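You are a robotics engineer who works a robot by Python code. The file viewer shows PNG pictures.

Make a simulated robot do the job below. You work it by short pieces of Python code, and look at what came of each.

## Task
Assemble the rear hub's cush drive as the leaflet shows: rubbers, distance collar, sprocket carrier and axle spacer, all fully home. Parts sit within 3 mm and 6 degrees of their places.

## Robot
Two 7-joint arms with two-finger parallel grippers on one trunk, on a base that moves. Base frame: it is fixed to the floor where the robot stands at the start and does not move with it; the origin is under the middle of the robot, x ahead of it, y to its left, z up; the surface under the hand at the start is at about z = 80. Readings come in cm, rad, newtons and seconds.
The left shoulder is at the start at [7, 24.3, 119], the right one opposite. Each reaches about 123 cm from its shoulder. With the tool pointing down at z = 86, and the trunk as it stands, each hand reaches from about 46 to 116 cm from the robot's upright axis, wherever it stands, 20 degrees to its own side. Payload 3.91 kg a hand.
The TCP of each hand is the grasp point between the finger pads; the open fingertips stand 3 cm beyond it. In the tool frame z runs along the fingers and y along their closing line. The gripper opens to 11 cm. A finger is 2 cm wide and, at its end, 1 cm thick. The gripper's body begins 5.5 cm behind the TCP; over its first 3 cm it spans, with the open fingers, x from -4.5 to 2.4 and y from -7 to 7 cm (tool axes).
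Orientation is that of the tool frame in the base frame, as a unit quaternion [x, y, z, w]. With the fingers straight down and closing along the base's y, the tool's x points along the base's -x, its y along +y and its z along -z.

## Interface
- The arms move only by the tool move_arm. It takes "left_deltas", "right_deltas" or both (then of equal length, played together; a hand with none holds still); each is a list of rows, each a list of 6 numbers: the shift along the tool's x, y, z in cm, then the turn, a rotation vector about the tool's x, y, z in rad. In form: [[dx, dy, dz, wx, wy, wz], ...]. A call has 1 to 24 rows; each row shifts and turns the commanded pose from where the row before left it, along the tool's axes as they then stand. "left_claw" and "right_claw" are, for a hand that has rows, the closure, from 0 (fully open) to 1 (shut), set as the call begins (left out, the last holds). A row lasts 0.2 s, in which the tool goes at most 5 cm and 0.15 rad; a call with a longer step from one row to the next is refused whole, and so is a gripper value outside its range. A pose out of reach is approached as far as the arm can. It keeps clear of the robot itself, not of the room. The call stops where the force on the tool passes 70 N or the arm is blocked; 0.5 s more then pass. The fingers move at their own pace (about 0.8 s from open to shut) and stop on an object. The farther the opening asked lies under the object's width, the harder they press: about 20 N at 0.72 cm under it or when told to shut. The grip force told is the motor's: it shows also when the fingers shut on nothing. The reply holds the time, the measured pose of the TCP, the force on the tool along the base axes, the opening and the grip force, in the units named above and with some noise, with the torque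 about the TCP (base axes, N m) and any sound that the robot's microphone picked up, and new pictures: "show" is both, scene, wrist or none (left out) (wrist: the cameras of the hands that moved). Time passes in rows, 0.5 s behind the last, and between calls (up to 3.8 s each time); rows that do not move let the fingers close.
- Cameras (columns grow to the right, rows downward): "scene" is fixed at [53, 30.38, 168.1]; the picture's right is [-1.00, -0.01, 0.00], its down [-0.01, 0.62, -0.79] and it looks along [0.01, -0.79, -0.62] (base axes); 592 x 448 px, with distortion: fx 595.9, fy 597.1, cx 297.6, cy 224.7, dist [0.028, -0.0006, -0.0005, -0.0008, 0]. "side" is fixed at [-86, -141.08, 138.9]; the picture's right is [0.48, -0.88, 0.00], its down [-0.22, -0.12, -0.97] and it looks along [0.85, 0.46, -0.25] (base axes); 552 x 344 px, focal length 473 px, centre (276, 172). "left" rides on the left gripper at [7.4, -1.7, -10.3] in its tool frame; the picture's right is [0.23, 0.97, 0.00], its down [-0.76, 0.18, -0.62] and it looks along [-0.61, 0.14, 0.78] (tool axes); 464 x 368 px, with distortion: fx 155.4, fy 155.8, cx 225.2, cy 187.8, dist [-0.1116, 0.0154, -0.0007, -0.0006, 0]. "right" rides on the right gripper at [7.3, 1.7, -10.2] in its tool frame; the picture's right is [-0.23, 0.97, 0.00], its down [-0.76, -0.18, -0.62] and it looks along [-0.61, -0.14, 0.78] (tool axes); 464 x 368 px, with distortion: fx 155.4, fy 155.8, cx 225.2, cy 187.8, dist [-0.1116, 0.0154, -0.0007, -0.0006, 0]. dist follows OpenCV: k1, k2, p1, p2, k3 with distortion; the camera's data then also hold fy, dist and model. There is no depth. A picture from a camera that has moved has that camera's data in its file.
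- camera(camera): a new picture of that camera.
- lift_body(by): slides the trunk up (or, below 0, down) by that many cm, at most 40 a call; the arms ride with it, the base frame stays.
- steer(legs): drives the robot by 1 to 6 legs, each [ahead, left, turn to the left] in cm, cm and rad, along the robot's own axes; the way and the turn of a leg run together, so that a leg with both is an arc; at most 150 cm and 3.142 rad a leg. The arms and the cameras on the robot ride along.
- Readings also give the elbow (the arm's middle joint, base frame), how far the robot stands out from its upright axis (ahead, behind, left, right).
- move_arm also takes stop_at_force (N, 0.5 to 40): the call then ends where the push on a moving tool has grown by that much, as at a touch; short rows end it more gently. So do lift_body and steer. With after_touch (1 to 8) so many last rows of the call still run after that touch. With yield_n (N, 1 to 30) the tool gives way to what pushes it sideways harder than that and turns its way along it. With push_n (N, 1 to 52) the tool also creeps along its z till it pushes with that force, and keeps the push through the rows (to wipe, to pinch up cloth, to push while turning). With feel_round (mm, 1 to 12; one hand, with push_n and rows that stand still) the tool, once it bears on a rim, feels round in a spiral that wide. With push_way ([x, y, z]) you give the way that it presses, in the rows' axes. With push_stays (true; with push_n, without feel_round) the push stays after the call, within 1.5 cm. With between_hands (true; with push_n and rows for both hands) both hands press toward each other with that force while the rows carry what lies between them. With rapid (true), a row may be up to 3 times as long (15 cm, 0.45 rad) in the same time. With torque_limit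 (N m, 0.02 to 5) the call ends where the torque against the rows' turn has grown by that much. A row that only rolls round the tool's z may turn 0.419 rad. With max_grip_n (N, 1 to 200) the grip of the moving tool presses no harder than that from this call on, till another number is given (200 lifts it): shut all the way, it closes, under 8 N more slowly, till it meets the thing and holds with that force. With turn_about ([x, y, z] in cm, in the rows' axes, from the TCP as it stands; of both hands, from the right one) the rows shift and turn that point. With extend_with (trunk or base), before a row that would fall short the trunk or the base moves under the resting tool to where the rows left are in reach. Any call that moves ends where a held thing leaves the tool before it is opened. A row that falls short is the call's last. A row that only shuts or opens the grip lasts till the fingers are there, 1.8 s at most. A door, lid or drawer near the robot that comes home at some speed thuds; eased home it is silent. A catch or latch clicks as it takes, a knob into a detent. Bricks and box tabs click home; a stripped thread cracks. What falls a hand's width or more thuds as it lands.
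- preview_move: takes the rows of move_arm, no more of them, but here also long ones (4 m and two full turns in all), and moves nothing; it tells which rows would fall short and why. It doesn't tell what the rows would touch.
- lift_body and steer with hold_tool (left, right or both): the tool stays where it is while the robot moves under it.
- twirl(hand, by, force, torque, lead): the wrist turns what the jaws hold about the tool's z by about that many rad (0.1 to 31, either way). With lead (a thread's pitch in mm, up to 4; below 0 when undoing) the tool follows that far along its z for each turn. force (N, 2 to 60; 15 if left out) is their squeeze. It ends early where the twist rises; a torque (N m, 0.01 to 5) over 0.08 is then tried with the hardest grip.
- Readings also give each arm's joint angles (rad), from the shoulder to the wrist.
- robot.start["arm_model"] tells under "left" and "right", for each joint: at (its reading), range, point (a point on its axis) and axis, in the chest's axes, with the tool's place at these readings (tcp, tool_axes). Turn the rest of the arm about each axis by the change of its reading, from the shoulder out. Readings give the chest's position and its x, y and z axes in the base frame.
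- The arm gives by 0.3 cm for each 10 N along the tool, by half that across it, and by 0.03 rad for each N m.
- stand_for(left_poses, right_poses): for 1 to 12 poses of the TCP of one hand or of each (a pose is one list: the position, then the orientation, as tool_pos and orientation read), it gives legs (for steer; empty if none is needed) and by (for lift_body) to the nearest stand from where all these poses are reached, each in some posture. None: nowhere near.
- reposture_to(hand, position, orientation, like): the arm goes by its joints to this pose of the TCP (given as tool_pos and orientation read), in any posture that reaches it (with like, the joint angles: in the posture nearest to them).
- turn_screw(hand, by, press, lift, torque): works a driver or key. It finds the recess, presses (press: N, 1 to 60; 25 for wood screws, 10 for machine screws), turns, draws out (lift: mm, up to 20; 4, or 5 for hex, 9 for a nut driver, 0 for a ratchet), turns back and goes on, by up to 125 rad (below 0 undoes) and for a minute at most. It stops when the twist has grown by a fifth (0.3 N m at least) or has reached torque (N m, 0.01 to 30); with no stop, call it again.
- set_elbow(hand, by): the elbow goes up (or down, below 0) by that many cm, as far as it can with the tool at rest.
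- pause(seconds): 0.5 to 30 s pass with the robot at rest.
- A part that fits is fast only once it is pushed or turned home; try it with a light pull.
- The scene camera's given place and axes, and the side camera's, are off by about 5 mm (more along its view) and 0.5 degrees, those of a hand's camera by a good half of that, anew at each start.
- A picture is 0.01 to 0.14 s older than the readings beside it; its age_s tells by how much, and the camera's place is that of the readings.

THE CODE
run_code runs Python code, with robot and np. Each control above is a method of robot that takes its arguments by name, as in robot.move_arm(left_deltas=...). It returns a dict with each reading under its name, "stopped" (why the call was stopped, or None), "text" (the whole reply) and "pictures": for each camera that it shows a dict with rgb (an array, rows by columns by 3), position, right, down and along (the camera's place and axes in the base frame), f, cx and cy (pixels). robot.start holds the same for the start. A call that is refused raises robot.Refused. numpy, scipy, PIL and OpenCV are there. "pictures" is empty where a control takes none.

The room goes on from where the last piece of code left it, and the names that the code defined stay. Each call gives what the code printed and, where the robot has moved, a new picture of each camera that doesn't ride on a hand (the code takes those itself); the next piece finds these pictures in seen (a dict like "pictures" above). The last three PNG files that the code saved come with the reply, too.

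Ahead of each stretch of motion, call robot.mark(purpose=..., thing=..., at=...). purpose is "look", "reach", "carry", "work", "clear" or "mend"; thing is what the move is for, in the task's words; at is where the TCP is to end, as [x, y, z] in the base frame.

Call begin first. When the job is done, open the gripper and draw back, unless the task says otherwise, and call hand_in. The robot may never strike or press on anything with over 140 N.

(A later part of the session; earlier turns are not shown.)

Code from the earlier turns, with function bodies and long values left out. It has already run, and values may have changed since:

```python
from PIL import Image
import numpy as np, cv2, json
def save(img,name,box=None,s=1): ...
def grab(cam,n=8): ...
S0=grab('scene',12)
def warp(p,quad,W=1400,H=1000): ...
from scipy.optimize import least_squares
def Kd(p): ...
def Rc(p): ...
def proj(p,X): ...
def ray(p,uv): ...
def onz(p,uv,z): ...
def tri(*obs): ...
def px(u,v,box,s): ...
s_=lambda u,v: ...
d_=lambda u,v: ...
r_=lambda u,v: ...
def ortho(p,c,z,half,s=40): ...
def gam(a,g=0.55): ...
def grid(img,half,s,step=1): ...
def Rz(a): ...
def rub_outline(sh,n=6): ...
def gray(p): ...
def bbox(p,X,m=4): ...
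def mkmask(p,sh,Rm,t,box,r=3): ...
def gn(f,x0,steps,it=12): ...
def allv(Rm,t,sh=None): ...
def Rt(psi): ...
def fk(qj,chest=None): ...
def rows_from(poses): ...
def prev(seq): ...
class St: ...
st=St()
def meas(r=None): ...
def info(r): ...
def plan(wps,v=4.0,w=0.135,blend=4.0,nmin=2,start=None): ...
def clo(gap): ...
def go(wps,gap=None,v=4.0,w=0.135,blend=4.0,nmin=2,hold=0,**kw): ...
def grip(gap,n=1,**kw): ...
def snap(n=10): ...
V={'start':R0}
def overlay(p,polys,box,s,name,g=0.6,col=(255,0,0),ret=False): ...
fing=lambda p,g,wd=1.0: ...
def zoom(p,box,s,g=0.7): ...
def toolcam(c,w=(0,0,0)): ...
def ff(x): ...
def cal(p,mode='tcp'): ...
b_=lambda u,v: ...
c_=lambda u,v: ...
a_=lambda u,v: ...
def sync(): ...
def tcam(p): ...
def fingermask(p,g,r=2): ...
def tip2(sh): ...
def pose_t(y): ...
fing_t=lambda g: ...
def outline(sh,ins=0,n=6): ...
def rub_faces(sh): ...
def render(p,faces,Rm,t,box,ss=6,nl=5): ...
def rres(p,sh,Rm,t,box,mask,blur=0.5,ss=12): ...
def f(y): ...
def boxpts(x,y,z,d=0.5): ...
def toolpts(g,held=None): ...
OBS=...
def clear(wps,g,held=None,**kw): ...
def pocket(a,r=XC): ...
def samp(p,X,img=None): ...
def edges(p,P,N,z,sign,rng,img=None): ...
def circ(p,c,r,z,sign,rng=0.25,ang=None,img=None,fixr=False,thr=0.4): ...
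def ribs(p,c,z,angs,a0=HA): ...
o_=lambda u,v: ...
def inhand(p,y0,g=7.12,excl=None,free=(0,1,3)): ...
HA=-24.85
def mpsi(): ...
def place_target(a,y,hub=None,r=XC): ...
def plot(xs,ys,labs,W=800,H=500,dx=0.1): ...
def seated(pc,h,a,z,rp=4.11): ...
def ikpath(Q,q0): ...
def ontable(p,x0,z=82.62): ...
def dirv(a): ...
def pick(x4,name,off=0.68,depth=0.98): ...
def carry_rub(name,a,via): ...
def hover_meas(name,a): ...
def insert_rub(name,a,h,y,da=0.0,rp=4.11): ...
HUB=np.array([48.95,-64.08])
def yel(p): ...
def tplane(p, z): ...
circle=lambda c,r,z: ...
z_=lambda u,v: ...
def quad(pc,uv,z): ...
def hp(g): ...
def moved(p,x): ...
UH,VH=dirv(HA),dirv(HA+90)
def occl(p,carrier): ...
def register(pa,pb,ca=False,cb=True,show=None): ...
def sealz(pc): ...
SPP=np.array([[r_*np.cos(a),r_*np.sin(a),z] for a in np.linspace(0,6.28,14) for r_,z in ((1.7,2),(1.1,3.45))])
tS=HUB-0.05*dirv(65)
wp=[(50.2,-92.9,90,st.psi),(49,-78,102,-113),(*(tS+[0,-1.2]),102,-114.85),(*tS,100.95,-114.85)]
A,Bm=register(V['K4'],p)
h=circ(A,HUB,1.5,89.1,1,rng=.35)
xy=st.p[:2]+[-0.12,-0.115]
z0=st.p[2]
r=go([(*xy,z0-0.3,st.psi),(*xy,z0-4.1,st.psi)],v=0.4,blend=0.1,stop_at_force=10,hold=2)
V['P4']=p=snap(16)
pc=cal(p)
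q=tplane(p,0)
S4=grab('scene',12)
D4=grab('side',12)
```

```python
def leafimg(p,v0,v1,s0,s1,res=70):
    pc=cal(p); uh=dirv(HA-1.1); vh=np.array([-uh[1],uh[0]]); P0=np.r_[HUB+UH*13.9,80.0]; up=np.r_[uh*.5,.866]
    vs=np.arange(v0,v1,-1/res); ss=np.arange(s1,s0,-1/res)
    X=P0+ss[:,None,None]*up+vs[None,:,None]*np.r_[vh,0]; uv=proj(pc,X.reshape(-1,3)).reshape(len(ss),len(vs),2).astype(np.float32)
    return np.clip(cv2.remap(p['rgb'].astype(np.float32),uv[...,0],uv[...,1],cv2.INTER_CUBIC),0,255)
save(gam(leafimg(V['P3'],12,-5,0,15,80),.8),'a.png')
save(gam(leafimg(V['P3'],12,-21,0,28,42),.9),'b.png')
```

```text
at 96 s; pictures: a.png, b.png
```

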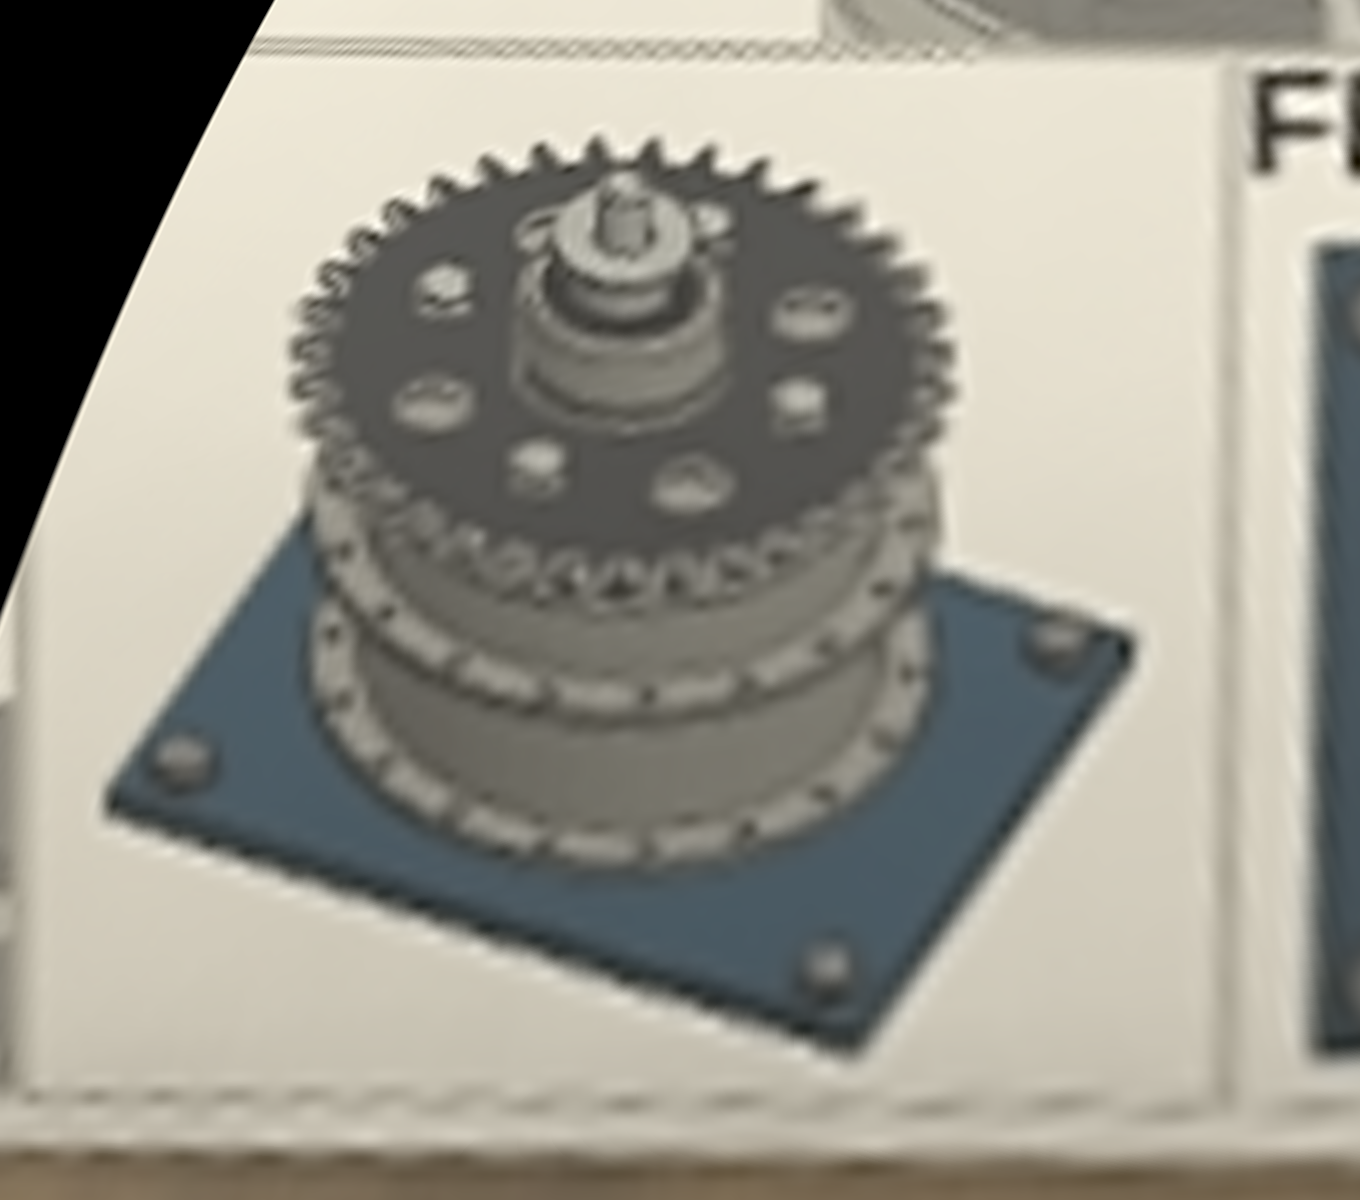

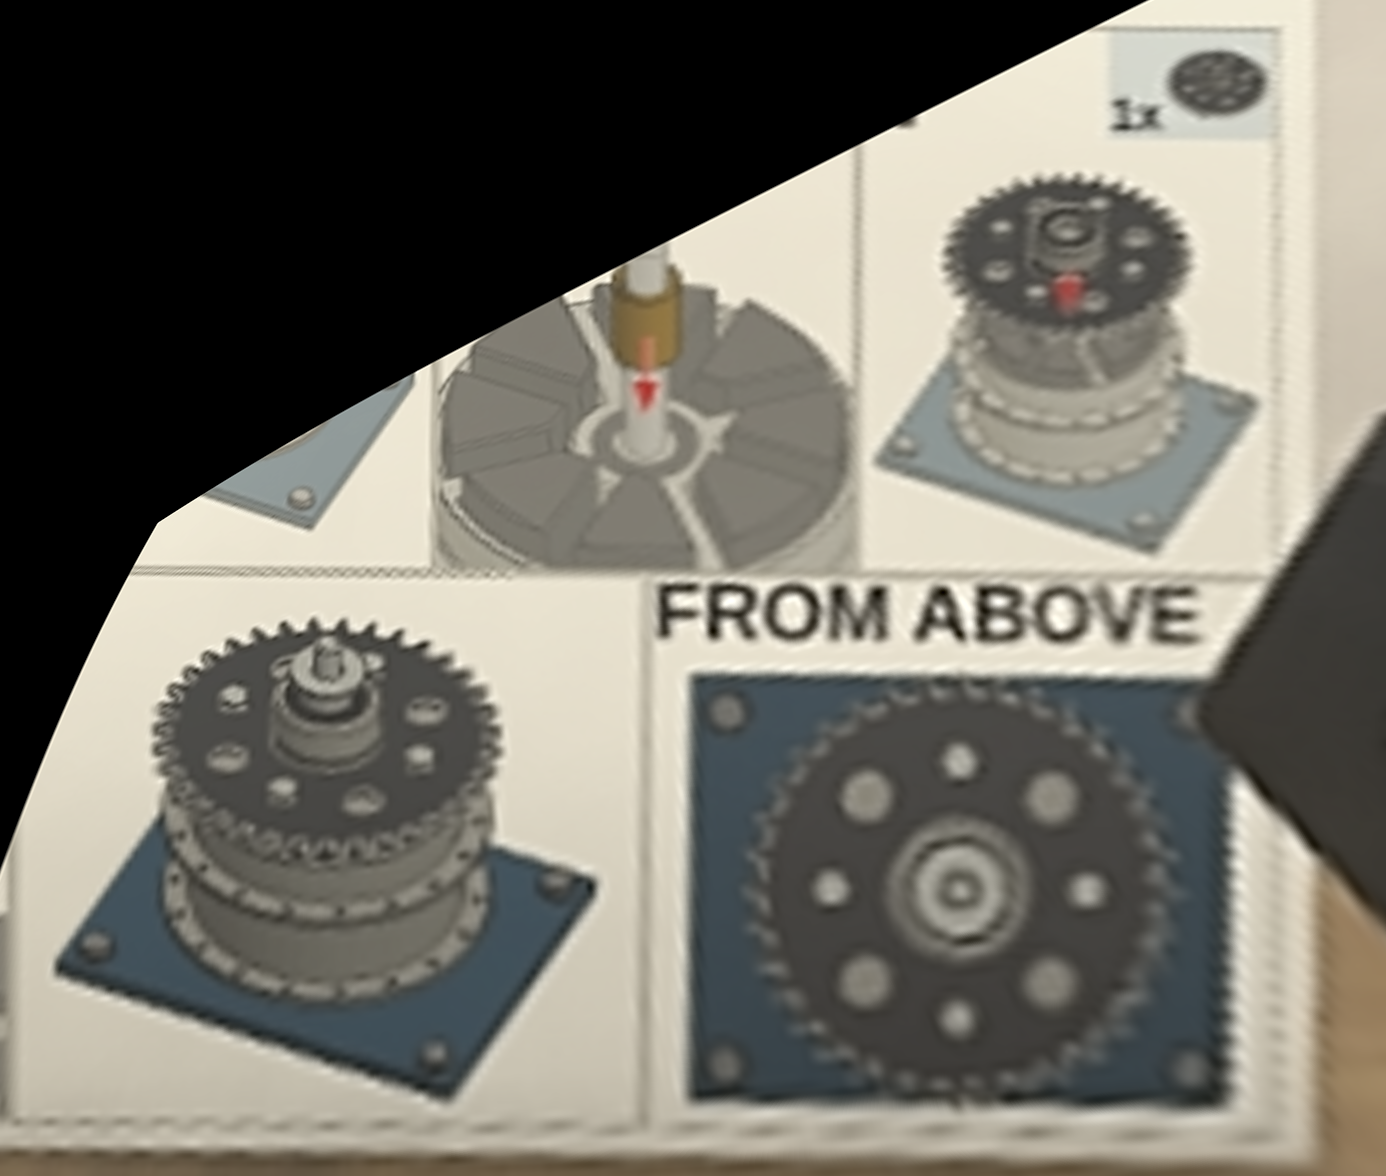

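```python
q=tplane(V['P4'],0); v=ray(q,z_(645,974))[0]; t=((np.array([-0.05,0])-q['position'][:2])@v[:2])/(v[:2]@v[:2]); print('axle top in tool',q['position']+t*v)
for z in (-2.0,-2.05,-2.1): print(z,circ(q,(0,0),1.68,z,-1,.3,ang=np.r_[-60:60:3,120:240:3]))
ims=[gam(leafimg(V[k],6.6,1.8,8.6,13.6,110),.9) for k in ('P3','S3','K3','K4','P4','S6')]
def lines(im):
    im=np.ascontiguousarray(im.astype(np.uint8))
    for y_ in range(0,im.shape[0],50): cv2.line(im,(0,y_),(12,y_),(255,0,0),1); cv2.putText(im,str(y_),(14,y_+4),0,.4,(255,0,0),1)
    return im
save(np.vstack([np.hstack([lines(i) for i in ims[:3]]),np.hstack([lines(i) for i in ims[3:]])]),'a.png')
```

```text
axle top in tool [-0.05 -0.01 -0.53]
-2.0 [-0.04  0.    1.72  0.03 71.  ]
-2.05 [-0.02 -0.    1.72  0.03 71.  ]
-2.1 [ 0.01 -0.01  1.73  0.03 71.  ]
at 96 s; pictures: a.png
```

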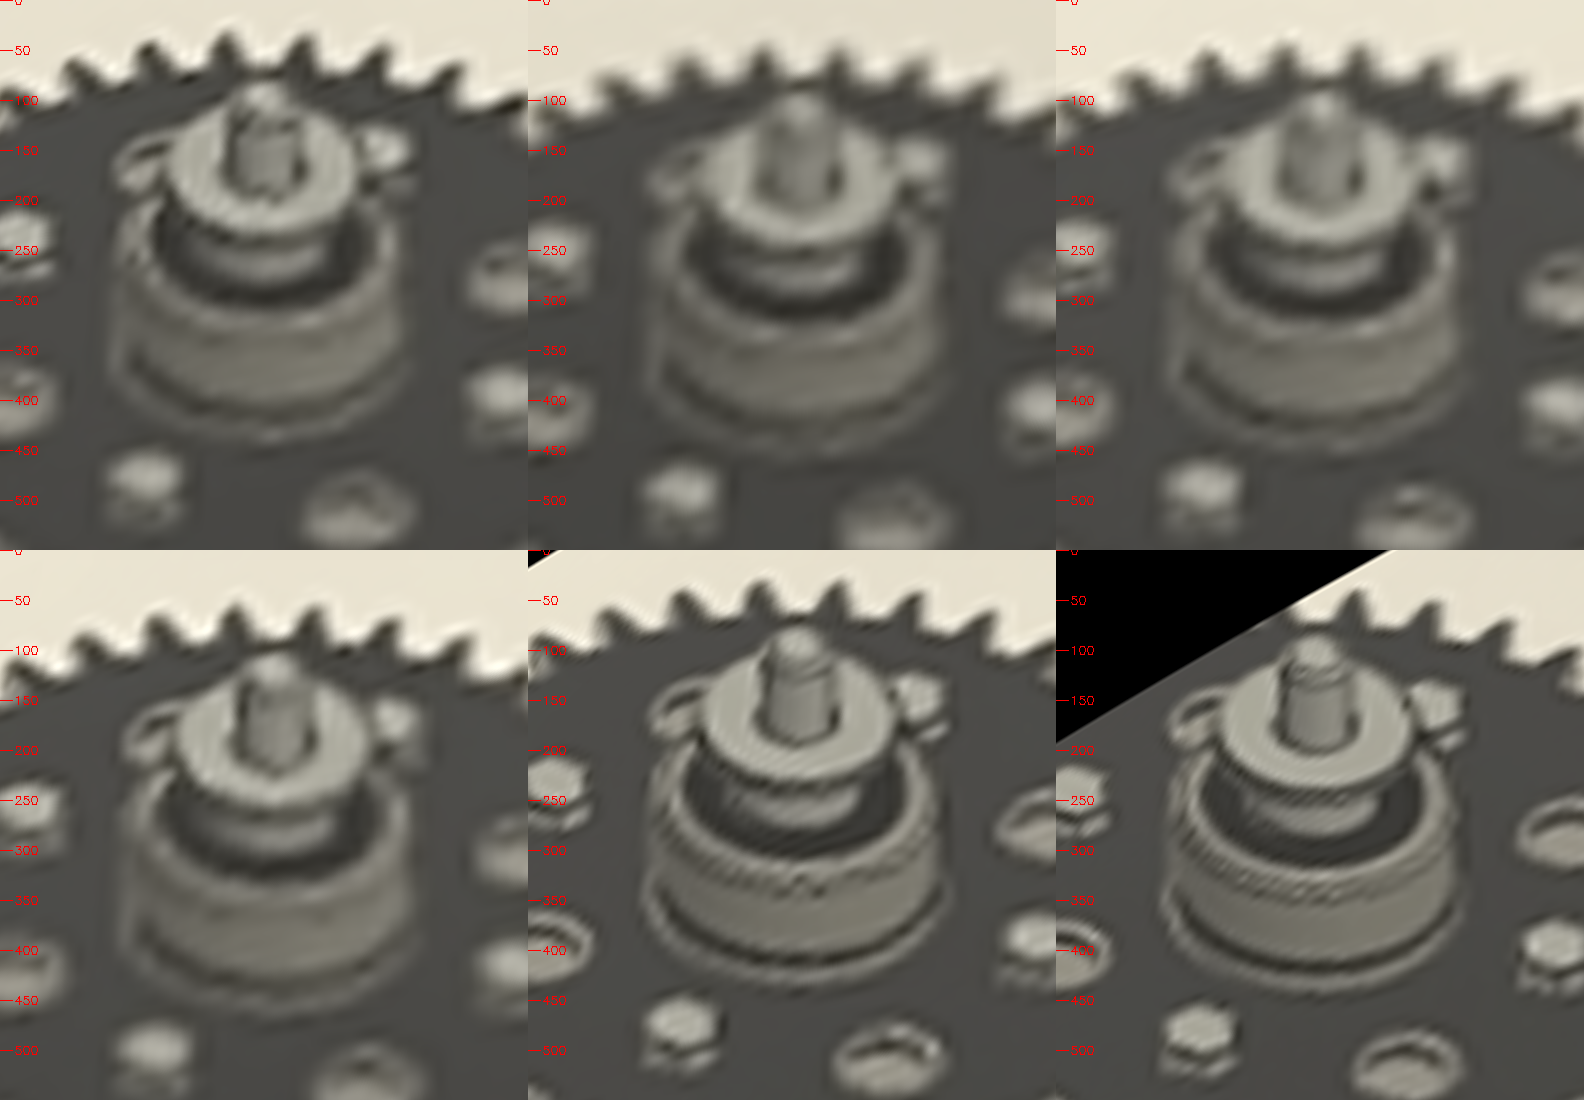

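```python
for k in ('S4','S5','S6'):
    q=tplane(V[k],0)
    for z in (-1.3,-1.5):
        h=circ(q,(0,0),1.89,z,1,.3); print(k,z,h)
save(np.hstack([zoom(V[k],(195,155,250,215),14,.9) for k in ('S6','P4')]),'a.png')
LI=leafimg(V['P4'],12,-5,0,15,90); save(gam(LI,.8),'b.png')
```

```text
S4 -1.3 [-0.21  0.03  1.86  0.01 81.  ]
S4 -1.5 [-0.09 -0.    1.89  0.01 81.  ]
S5 -1.3 [-0.13  0.01  1.88  0.01 80.  ]
S5 -1.5 [-0.01 -0.03  1.92  0.01 80.  ]
S6 -1.3 [-0.06 -0.    1.88  0.01 81.  ]
S6 -1.5 [ 0.06 -0.04  1.91  0.01 81.  ]
at 96 s; pictures: a.png, b.png
```

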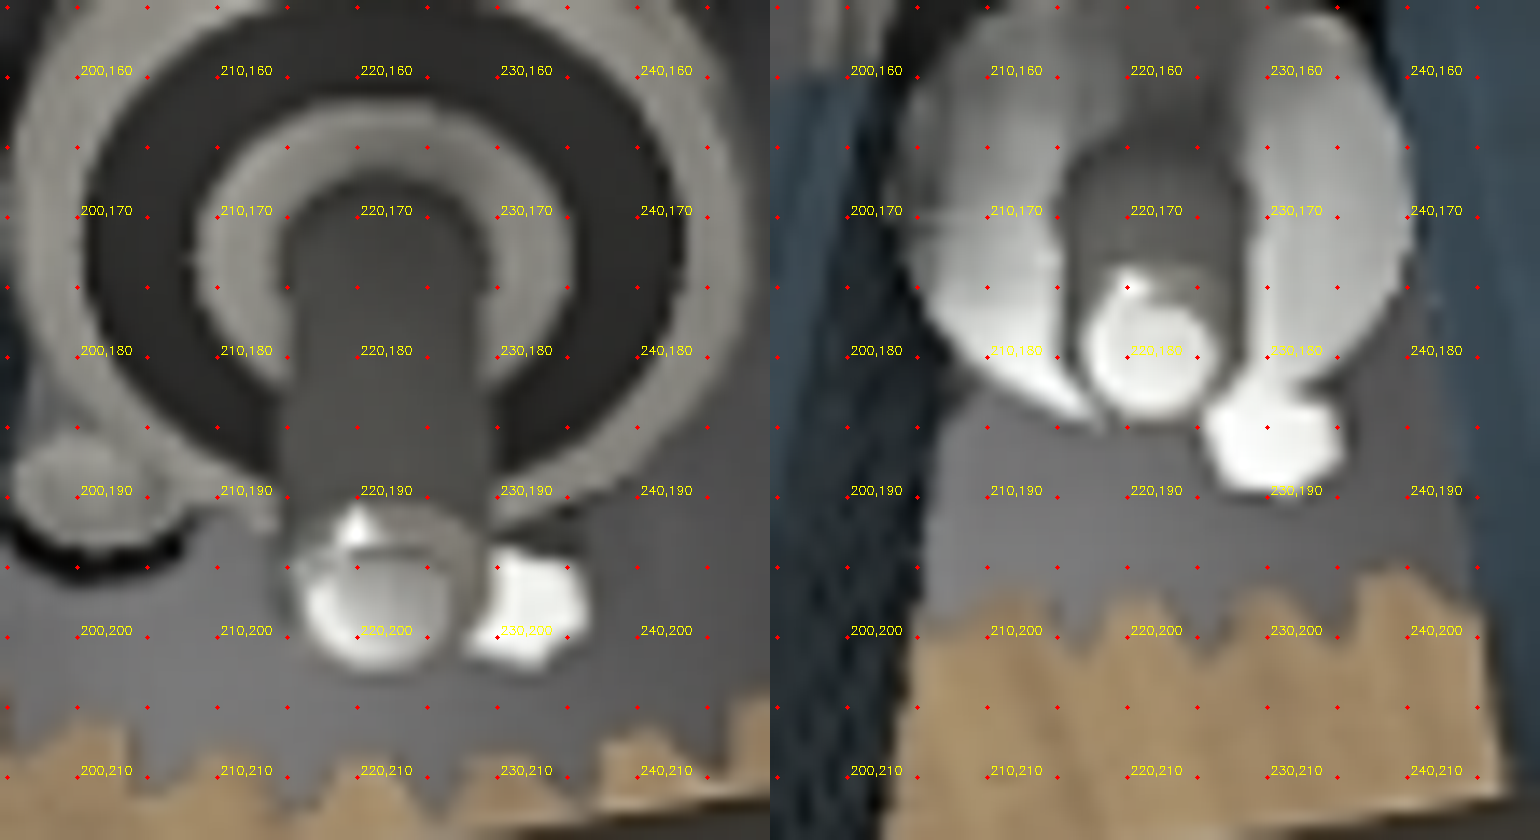

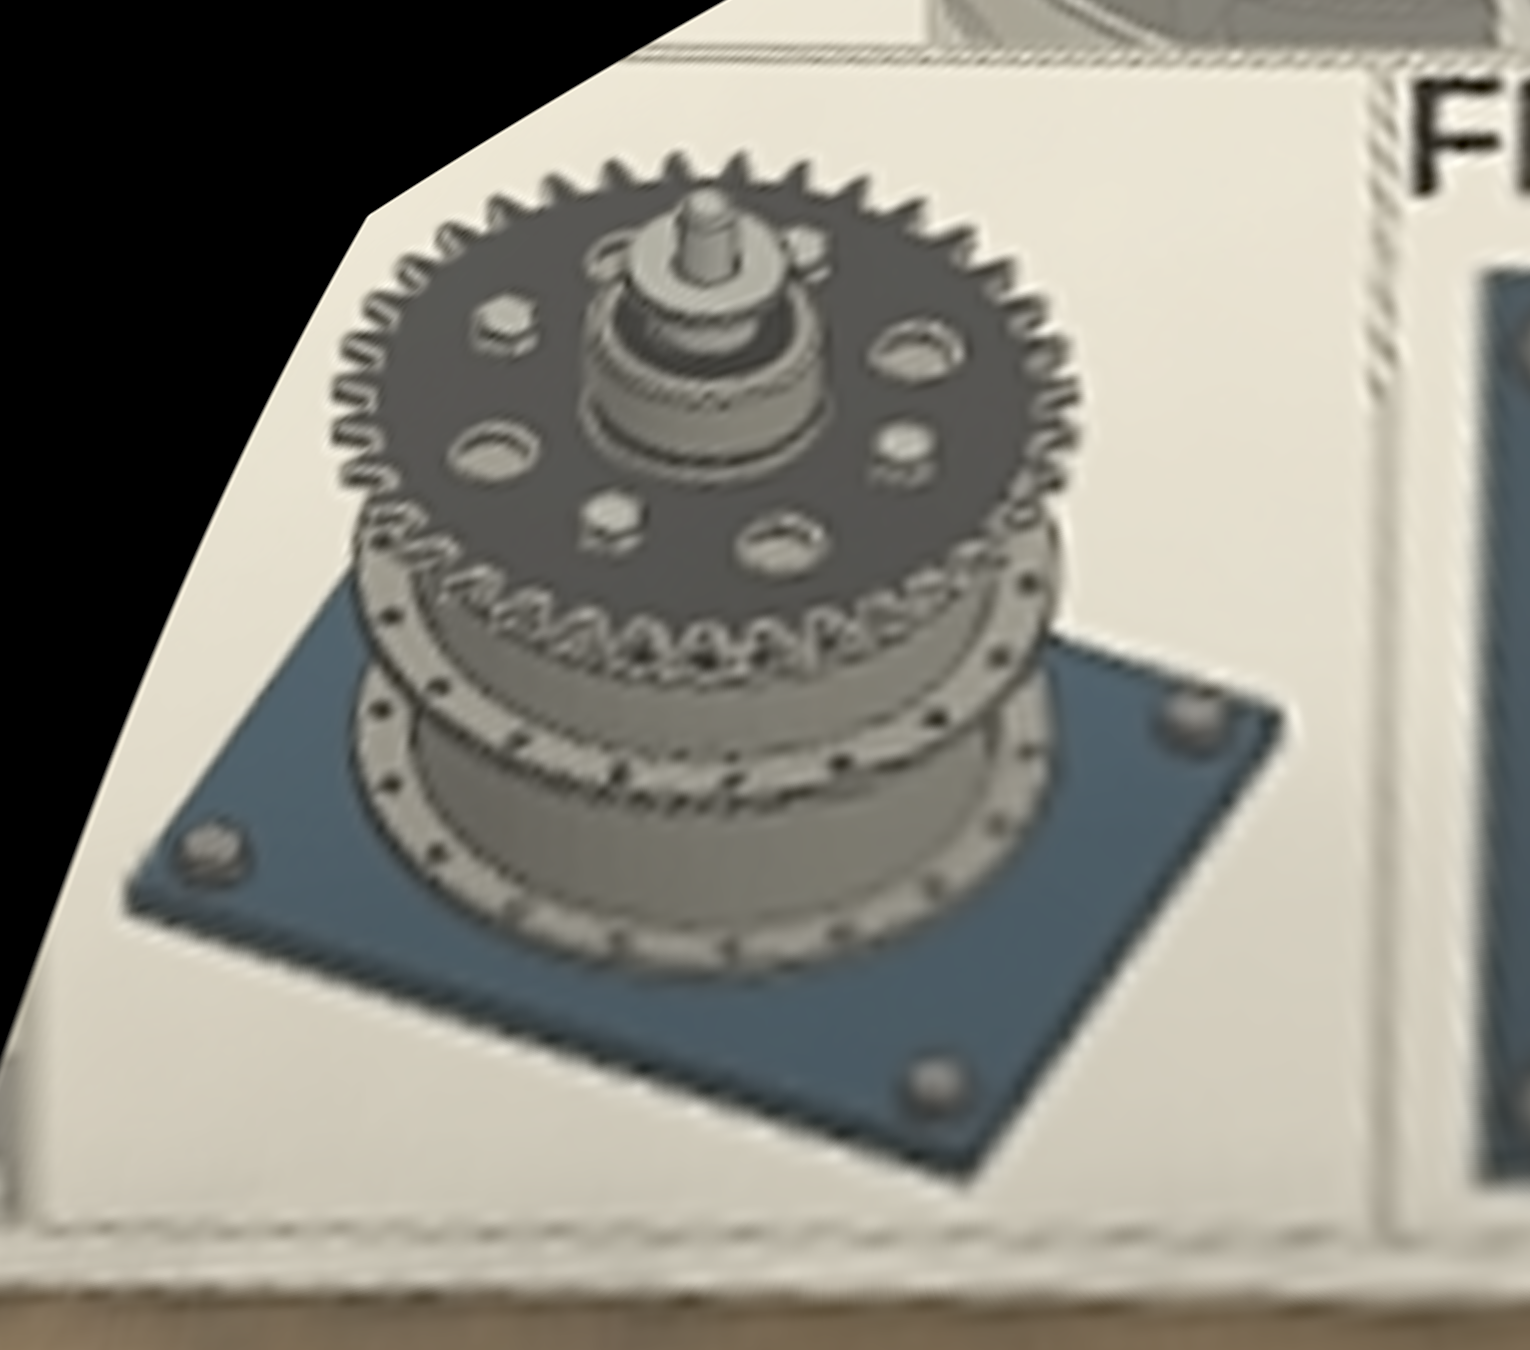

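```python
def onaxis(q,uv,c):
    v=ray(q,uv)[0]; t=((np.array(c)-q['position'][:2])@v[:2])/(v[:2]@v[:2]); return q['position']+t*v
q=tplane(V['S6'],0); a=onaxis(q,(221.4,198.1),(-0.04,0)); print('S6 axle top over seal',a,a[2]+1.33)
B=[(231.2,197.9)]; 
q=tplane(V['P4'],0); a=onaxis(q,(221.6,180.4),(-0.05,0)); print('P4 axle top',a,'over spacer',a[2]+2.0)
bl4=[z_(566,492),z_(941,735),z_(706,1026),z_(372,853)]
for z in (-5.0,-5.2,-5.4): print(z,quad(q,bl4,z))
bb=[z_(268,278),z_(864,109)]
for z in (-16.1,-16.3): X=onz(q,bb,z); print(z,X,np.linalg.norm(X[0]-X[1]))
up=np.array([(380,540),(392,616),(438,686),(517,740),(620,773),(733,778),(841,762),(935,718),(999,655),(1028,582)],float)
lo=np.array([(380,709),(391,782),(435,852),(514,910),(617,942),(731,947),(838,931),(933,887),(997,824),(1027,751)],float)
def Pm(x,X):
    az,el,D,fs=x[:4]; fw=-np.array([np.cos(el)*np.cos(az),np.cos(el)*np.sin(az),np.sin(el)]); rt=np.cross(fw,[0,0,1]); rt/=np.linalg.norm(rt); dn=np.cross(fw,rt)
    d=np.atleast_2d(X)-([0,0,7]-fw*D); uv=np.c_[d@rt,d@dn]/(d@fw)[:,None]*D
    uv=uv@np.array([[1,x[6]],[x[7],1+x[8]]]).T; uv=uv/(1+uv@x[9:11])[:,None]; return uv*fs+x[4:6]
def ff(x,pri=1):
    zu,zl,rh,a0,zb,zs,zt=x[11:]
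    an=a0+np.radians(18)*np.arange(10); r_=[]
    r_+=[Pm(x,np.c_[rh*np.cos(an),rh*np.sin(an),np.full(10,zu)])-up,Pm(x,np.c_[rh*np.cos(an),rh*np.sin(an),np.full(10,zl)])-lo]
    r_+=[Pm(x,[[-8.25,-6.2,1.0],[8.25,-6.2,1.0],[8.25,6.2,1.0]])-[(212,846),(936,1080),(1196,714)]]
    r_+=[Pm(x,[[-4.5,0,zb],[0,-4.5,zb],[4.5,0,zb],[0,4.5,zb]])-[(505,317),(611,513),(904,441),(803,243)]]
    r_+=[Pm(x,[[0,0,zs],[0,0,zt]])-[(709,263),(710,205)]]
    return np.r_[np.vstack(r_).ravel()/2.5,x[6:9]/0.02,x[9:11]/0.001,(zt-16.68)/0.08*pri]
x0=[np.radians(-65),np.radians(42),80,50,705,620,0,0,0,0,0,7,2,6.6,np.radians(-150),12,15.2,16.7]
for pri in (1,0):
    s_=least_squares(ff,x0,args=(pri,)); x=s_.x; cov=np.linalg.pinv(s_.jac.T@s_.jac)
    print('el',np.degrees(x[1]),'D',x[2],'aff',x[6:11],'zu,zl,rh',x[11:14],'zb,zs,zt',x[15:],'zt-zb',x[17]-x[15],'zt-zs',x[17]-x[16],'sd',np.sqrt(np.diag(cov))[15:],'rms',np.sqrt(np.mean(s_.fun**2)))
```

```text
S6 axle top over seal [-0.04  0.    1.84] 3.1696617750025595
P4 axle top [-0.05 -0.01 -0.29] over spacer 1.711324067225167
-5.0 (array([-0.18, -0.01]), array([4.42, 4.43, 4.48, 4.41]), array([-0.27, -0.18, -0.5 , -0.93]))
-5.2 (array([-0.09, -0.04]), array([4.48, 4.49, 4.54, 4.47]), array([-0.27, -0.18, -0.5 , -0.93]))
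-5.4 (array([ 0.  , -0.06]), array([4.54, 4.55, 4.6 , 4.53]), array([-0.27, -0.18, -0.5 , -0.93]))
-16.1 [[ -8.37  -6.21 -16.1 ]
 [ -8.37   6.17 -16.1 ]] 12.377313795451668
-16.3 [[ -8.38  -6.27 -16.3 ]
 [ -8.38   6.2  -16.3 ]] 12.472112189227103
el 43.38532239046933 D 259.16796451975694 aff [ 0.   -0.01  0.02  0.   -0.  ] zu,zl,rh [7.76 3.09 7.03] zb,zs,zt [12.   15.12 16.69] zt-zb 4.686833987053712 zt-zs 1.5667203720839122 sd [0.09 0.12 0.08] rms 2.1347728015544125
el 44.35269499617965 D 271.85875137878725 aff [ 0.   -0.01  0.    0.   -0.  ] zu,zl,rh [7.99 3.16 7.03] zb,zs,zt [12.36 15.59 17.21] zt-zb 4.852092797947222 zt-zs 1.6263604655097126 sd [0.46 0.59 0.66] rms 2.132201541289208
at 96 s; pictures: none, as the robot has not moved
```

```python
robot.mark(purpose='clear',thing='axle spacer',at=[44,-72,112])
r=go([(*(st.p+[0,0,0.25]),st.psi)],gap=8.0,nmin=1)
r=go([(*st.p[:2],103,st.psi),(44,-72,112,st.psi)],gap=11.0,blend=3)
V['F']=p=snap(16); pc=cal(p); save(gam(p['rgb'],.8),'a.png',(130,10,330,190),7)
SF=grab('scene',12); DF=grab('side',12)
save(np.hstack([np.array(Image.fromarray(gam(DF['rgb'],.7).astype(np.uint8)).crop((232,170,304,242)).resize((800,800),Image.BICUBIC)),np.array(Image.fromarray(gam(SF['rgb'],.7).astype(np.uint8)).crop((262,198,378,314)).resize((800,800),Image.BICUBIC))]),'b.png')
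d=np.abs(cv2.GaussianBlur(SF['rgb']/SF['rgb'].mean()*100-S0['rgb']/S0['rgb'].mean()*100,(0,0),0.8)).max(-1)
save(np.clip(d*5,0,255),'c.png',None,2)
```

```text
t 96.7 stop None pos [ 48.92 -64.24  97.15] err [0.11 0.   0.05] roterr deg [ 0.06 -0.1   0.1 ] F [-0.2, 0.1, 1.3] T [-0.03, -0.02, 0.02] gap 7.96 grip 0.1 q [-0.632, 1.257, 0.77, 2.133, 1.407, -1.789, 2.34] elb [0.77, -76.49, 106.28]
t 98.6 stop None pos [ 44.05 -71.98 111.98] err [ 0.05  0.02 -0.02] roterr deg [ 0.22 -0.13  0.1 ] F [-0.6, 0.8, 0.3] T [-0.02, -0.01, -0.02] gap 10.97 grip 0.1 q [-0.831, 1.271, 1.271, 2.044, 1.571, -2.023, 2.208] elb [-1.72, -77.03, 109.49]
at 99 s; pictures: scene, side, a.png, b.png, c.png
```

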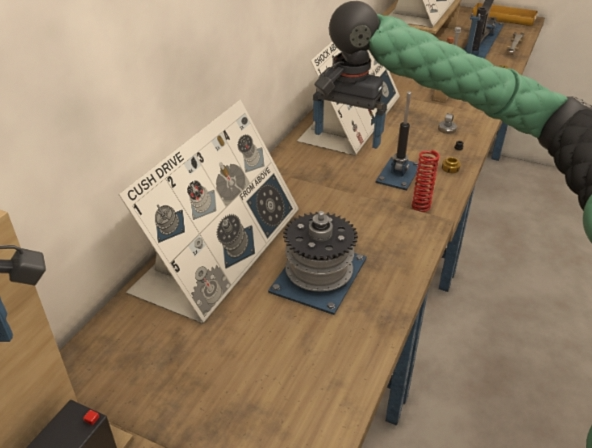

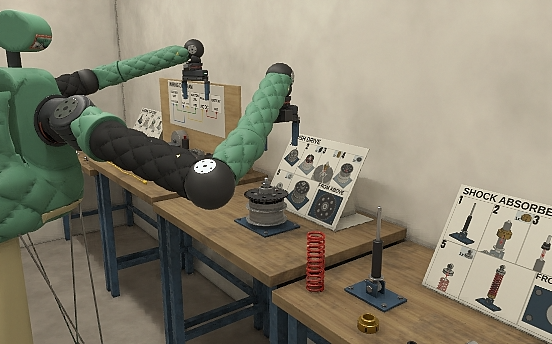

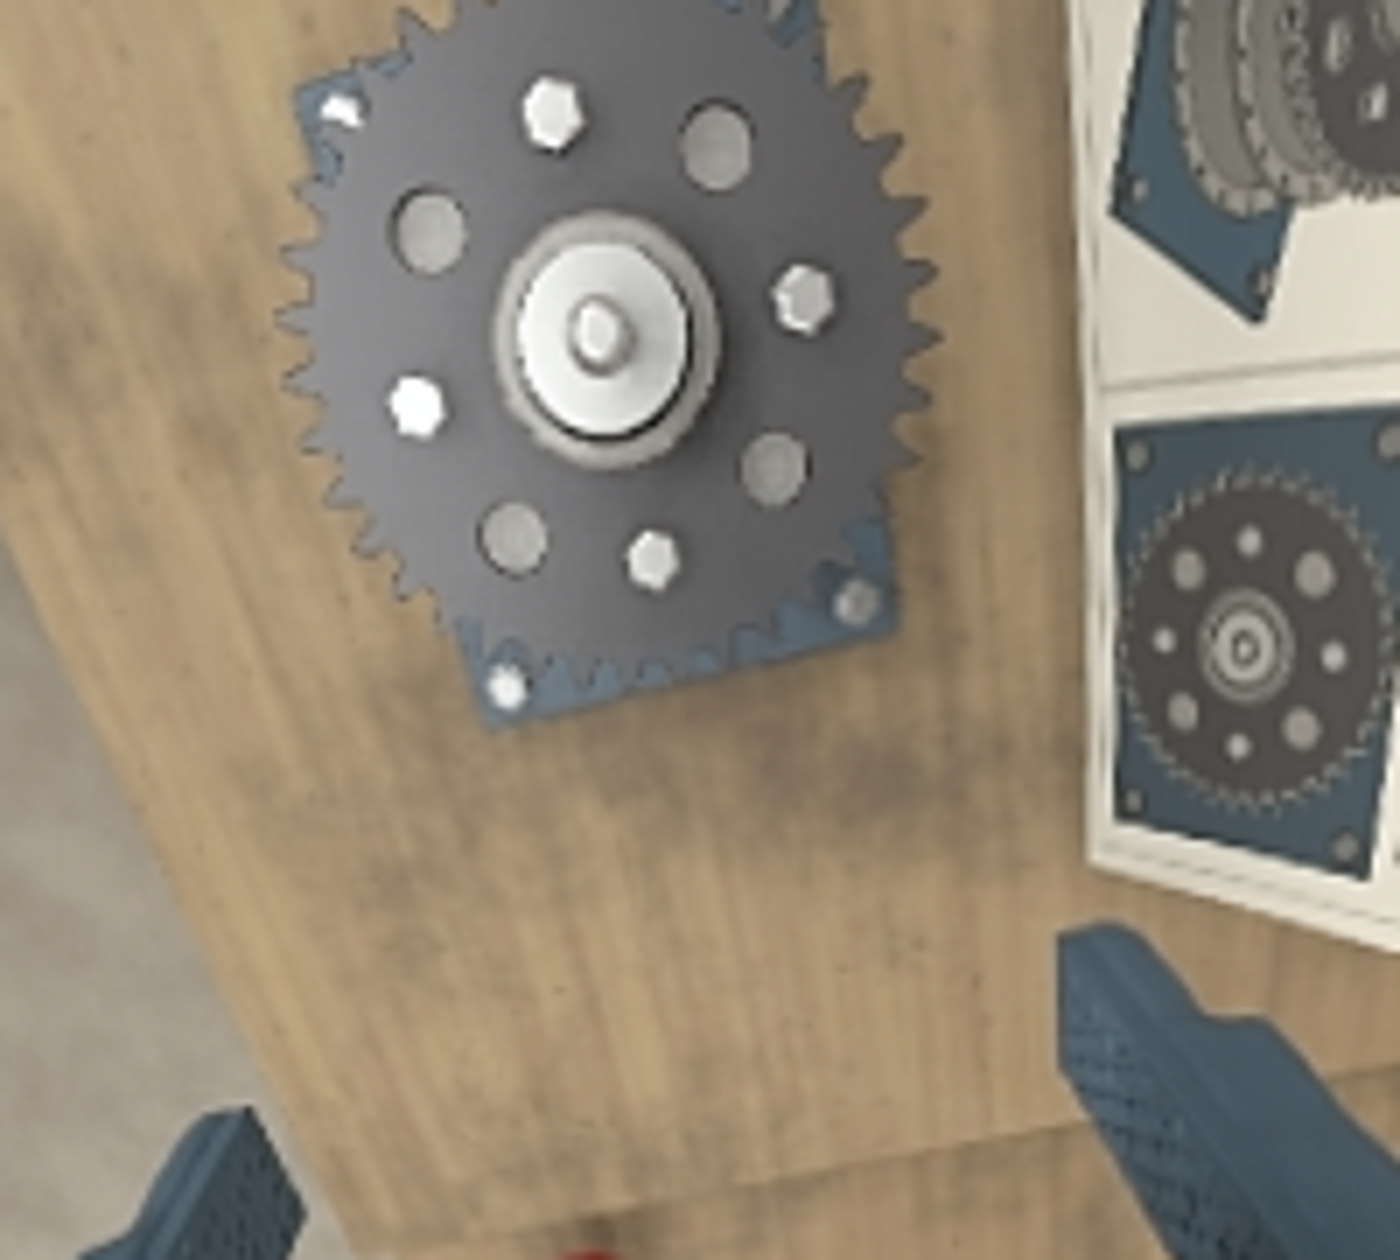

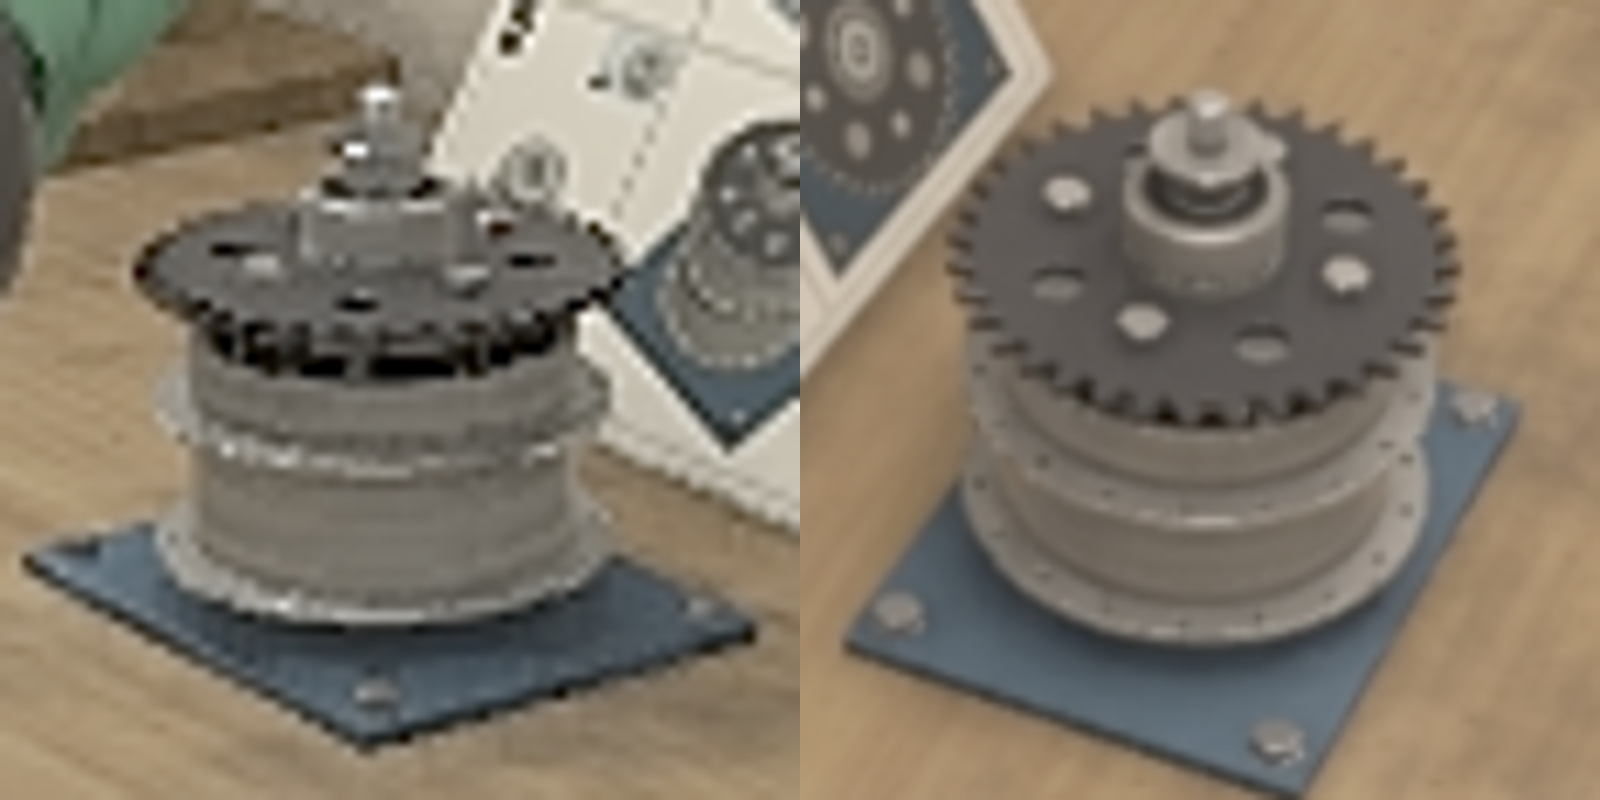

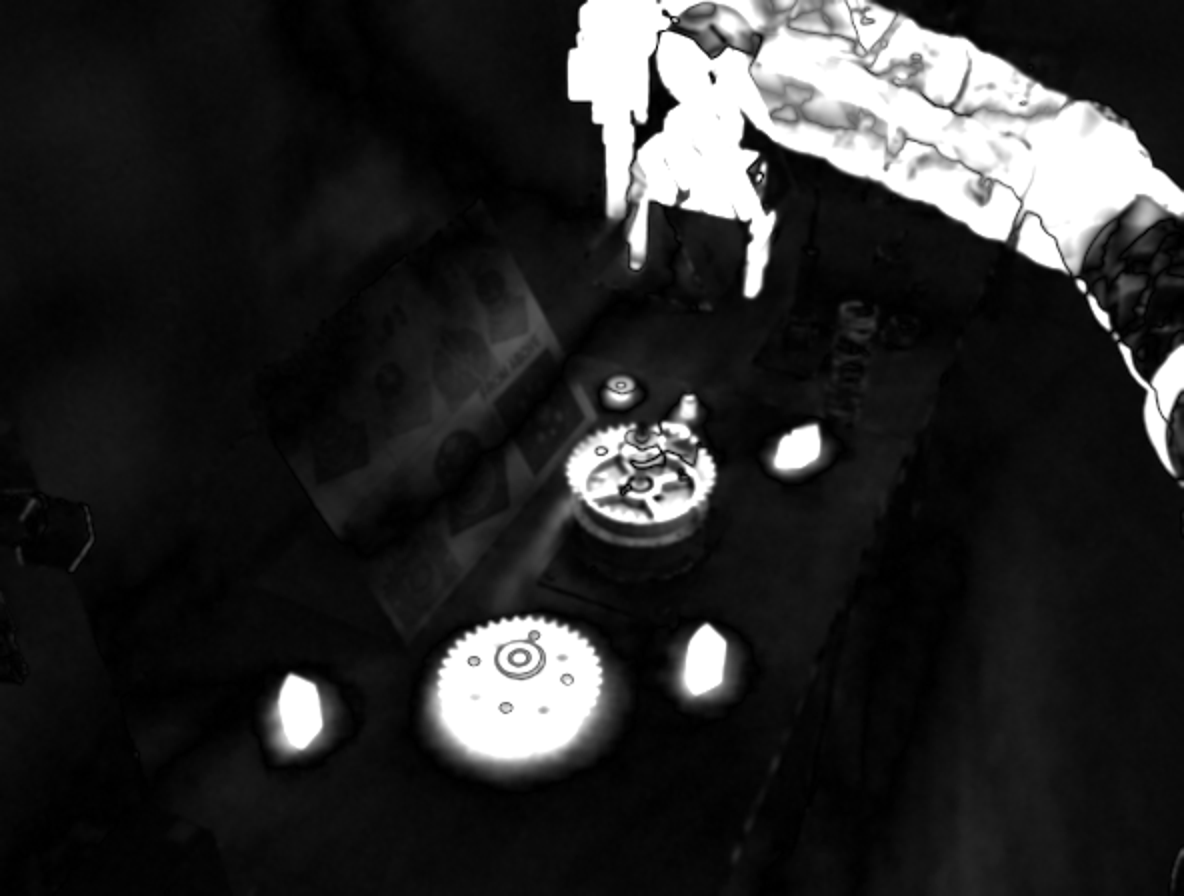

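Request:
hand_in()

```text
Handed in.
```

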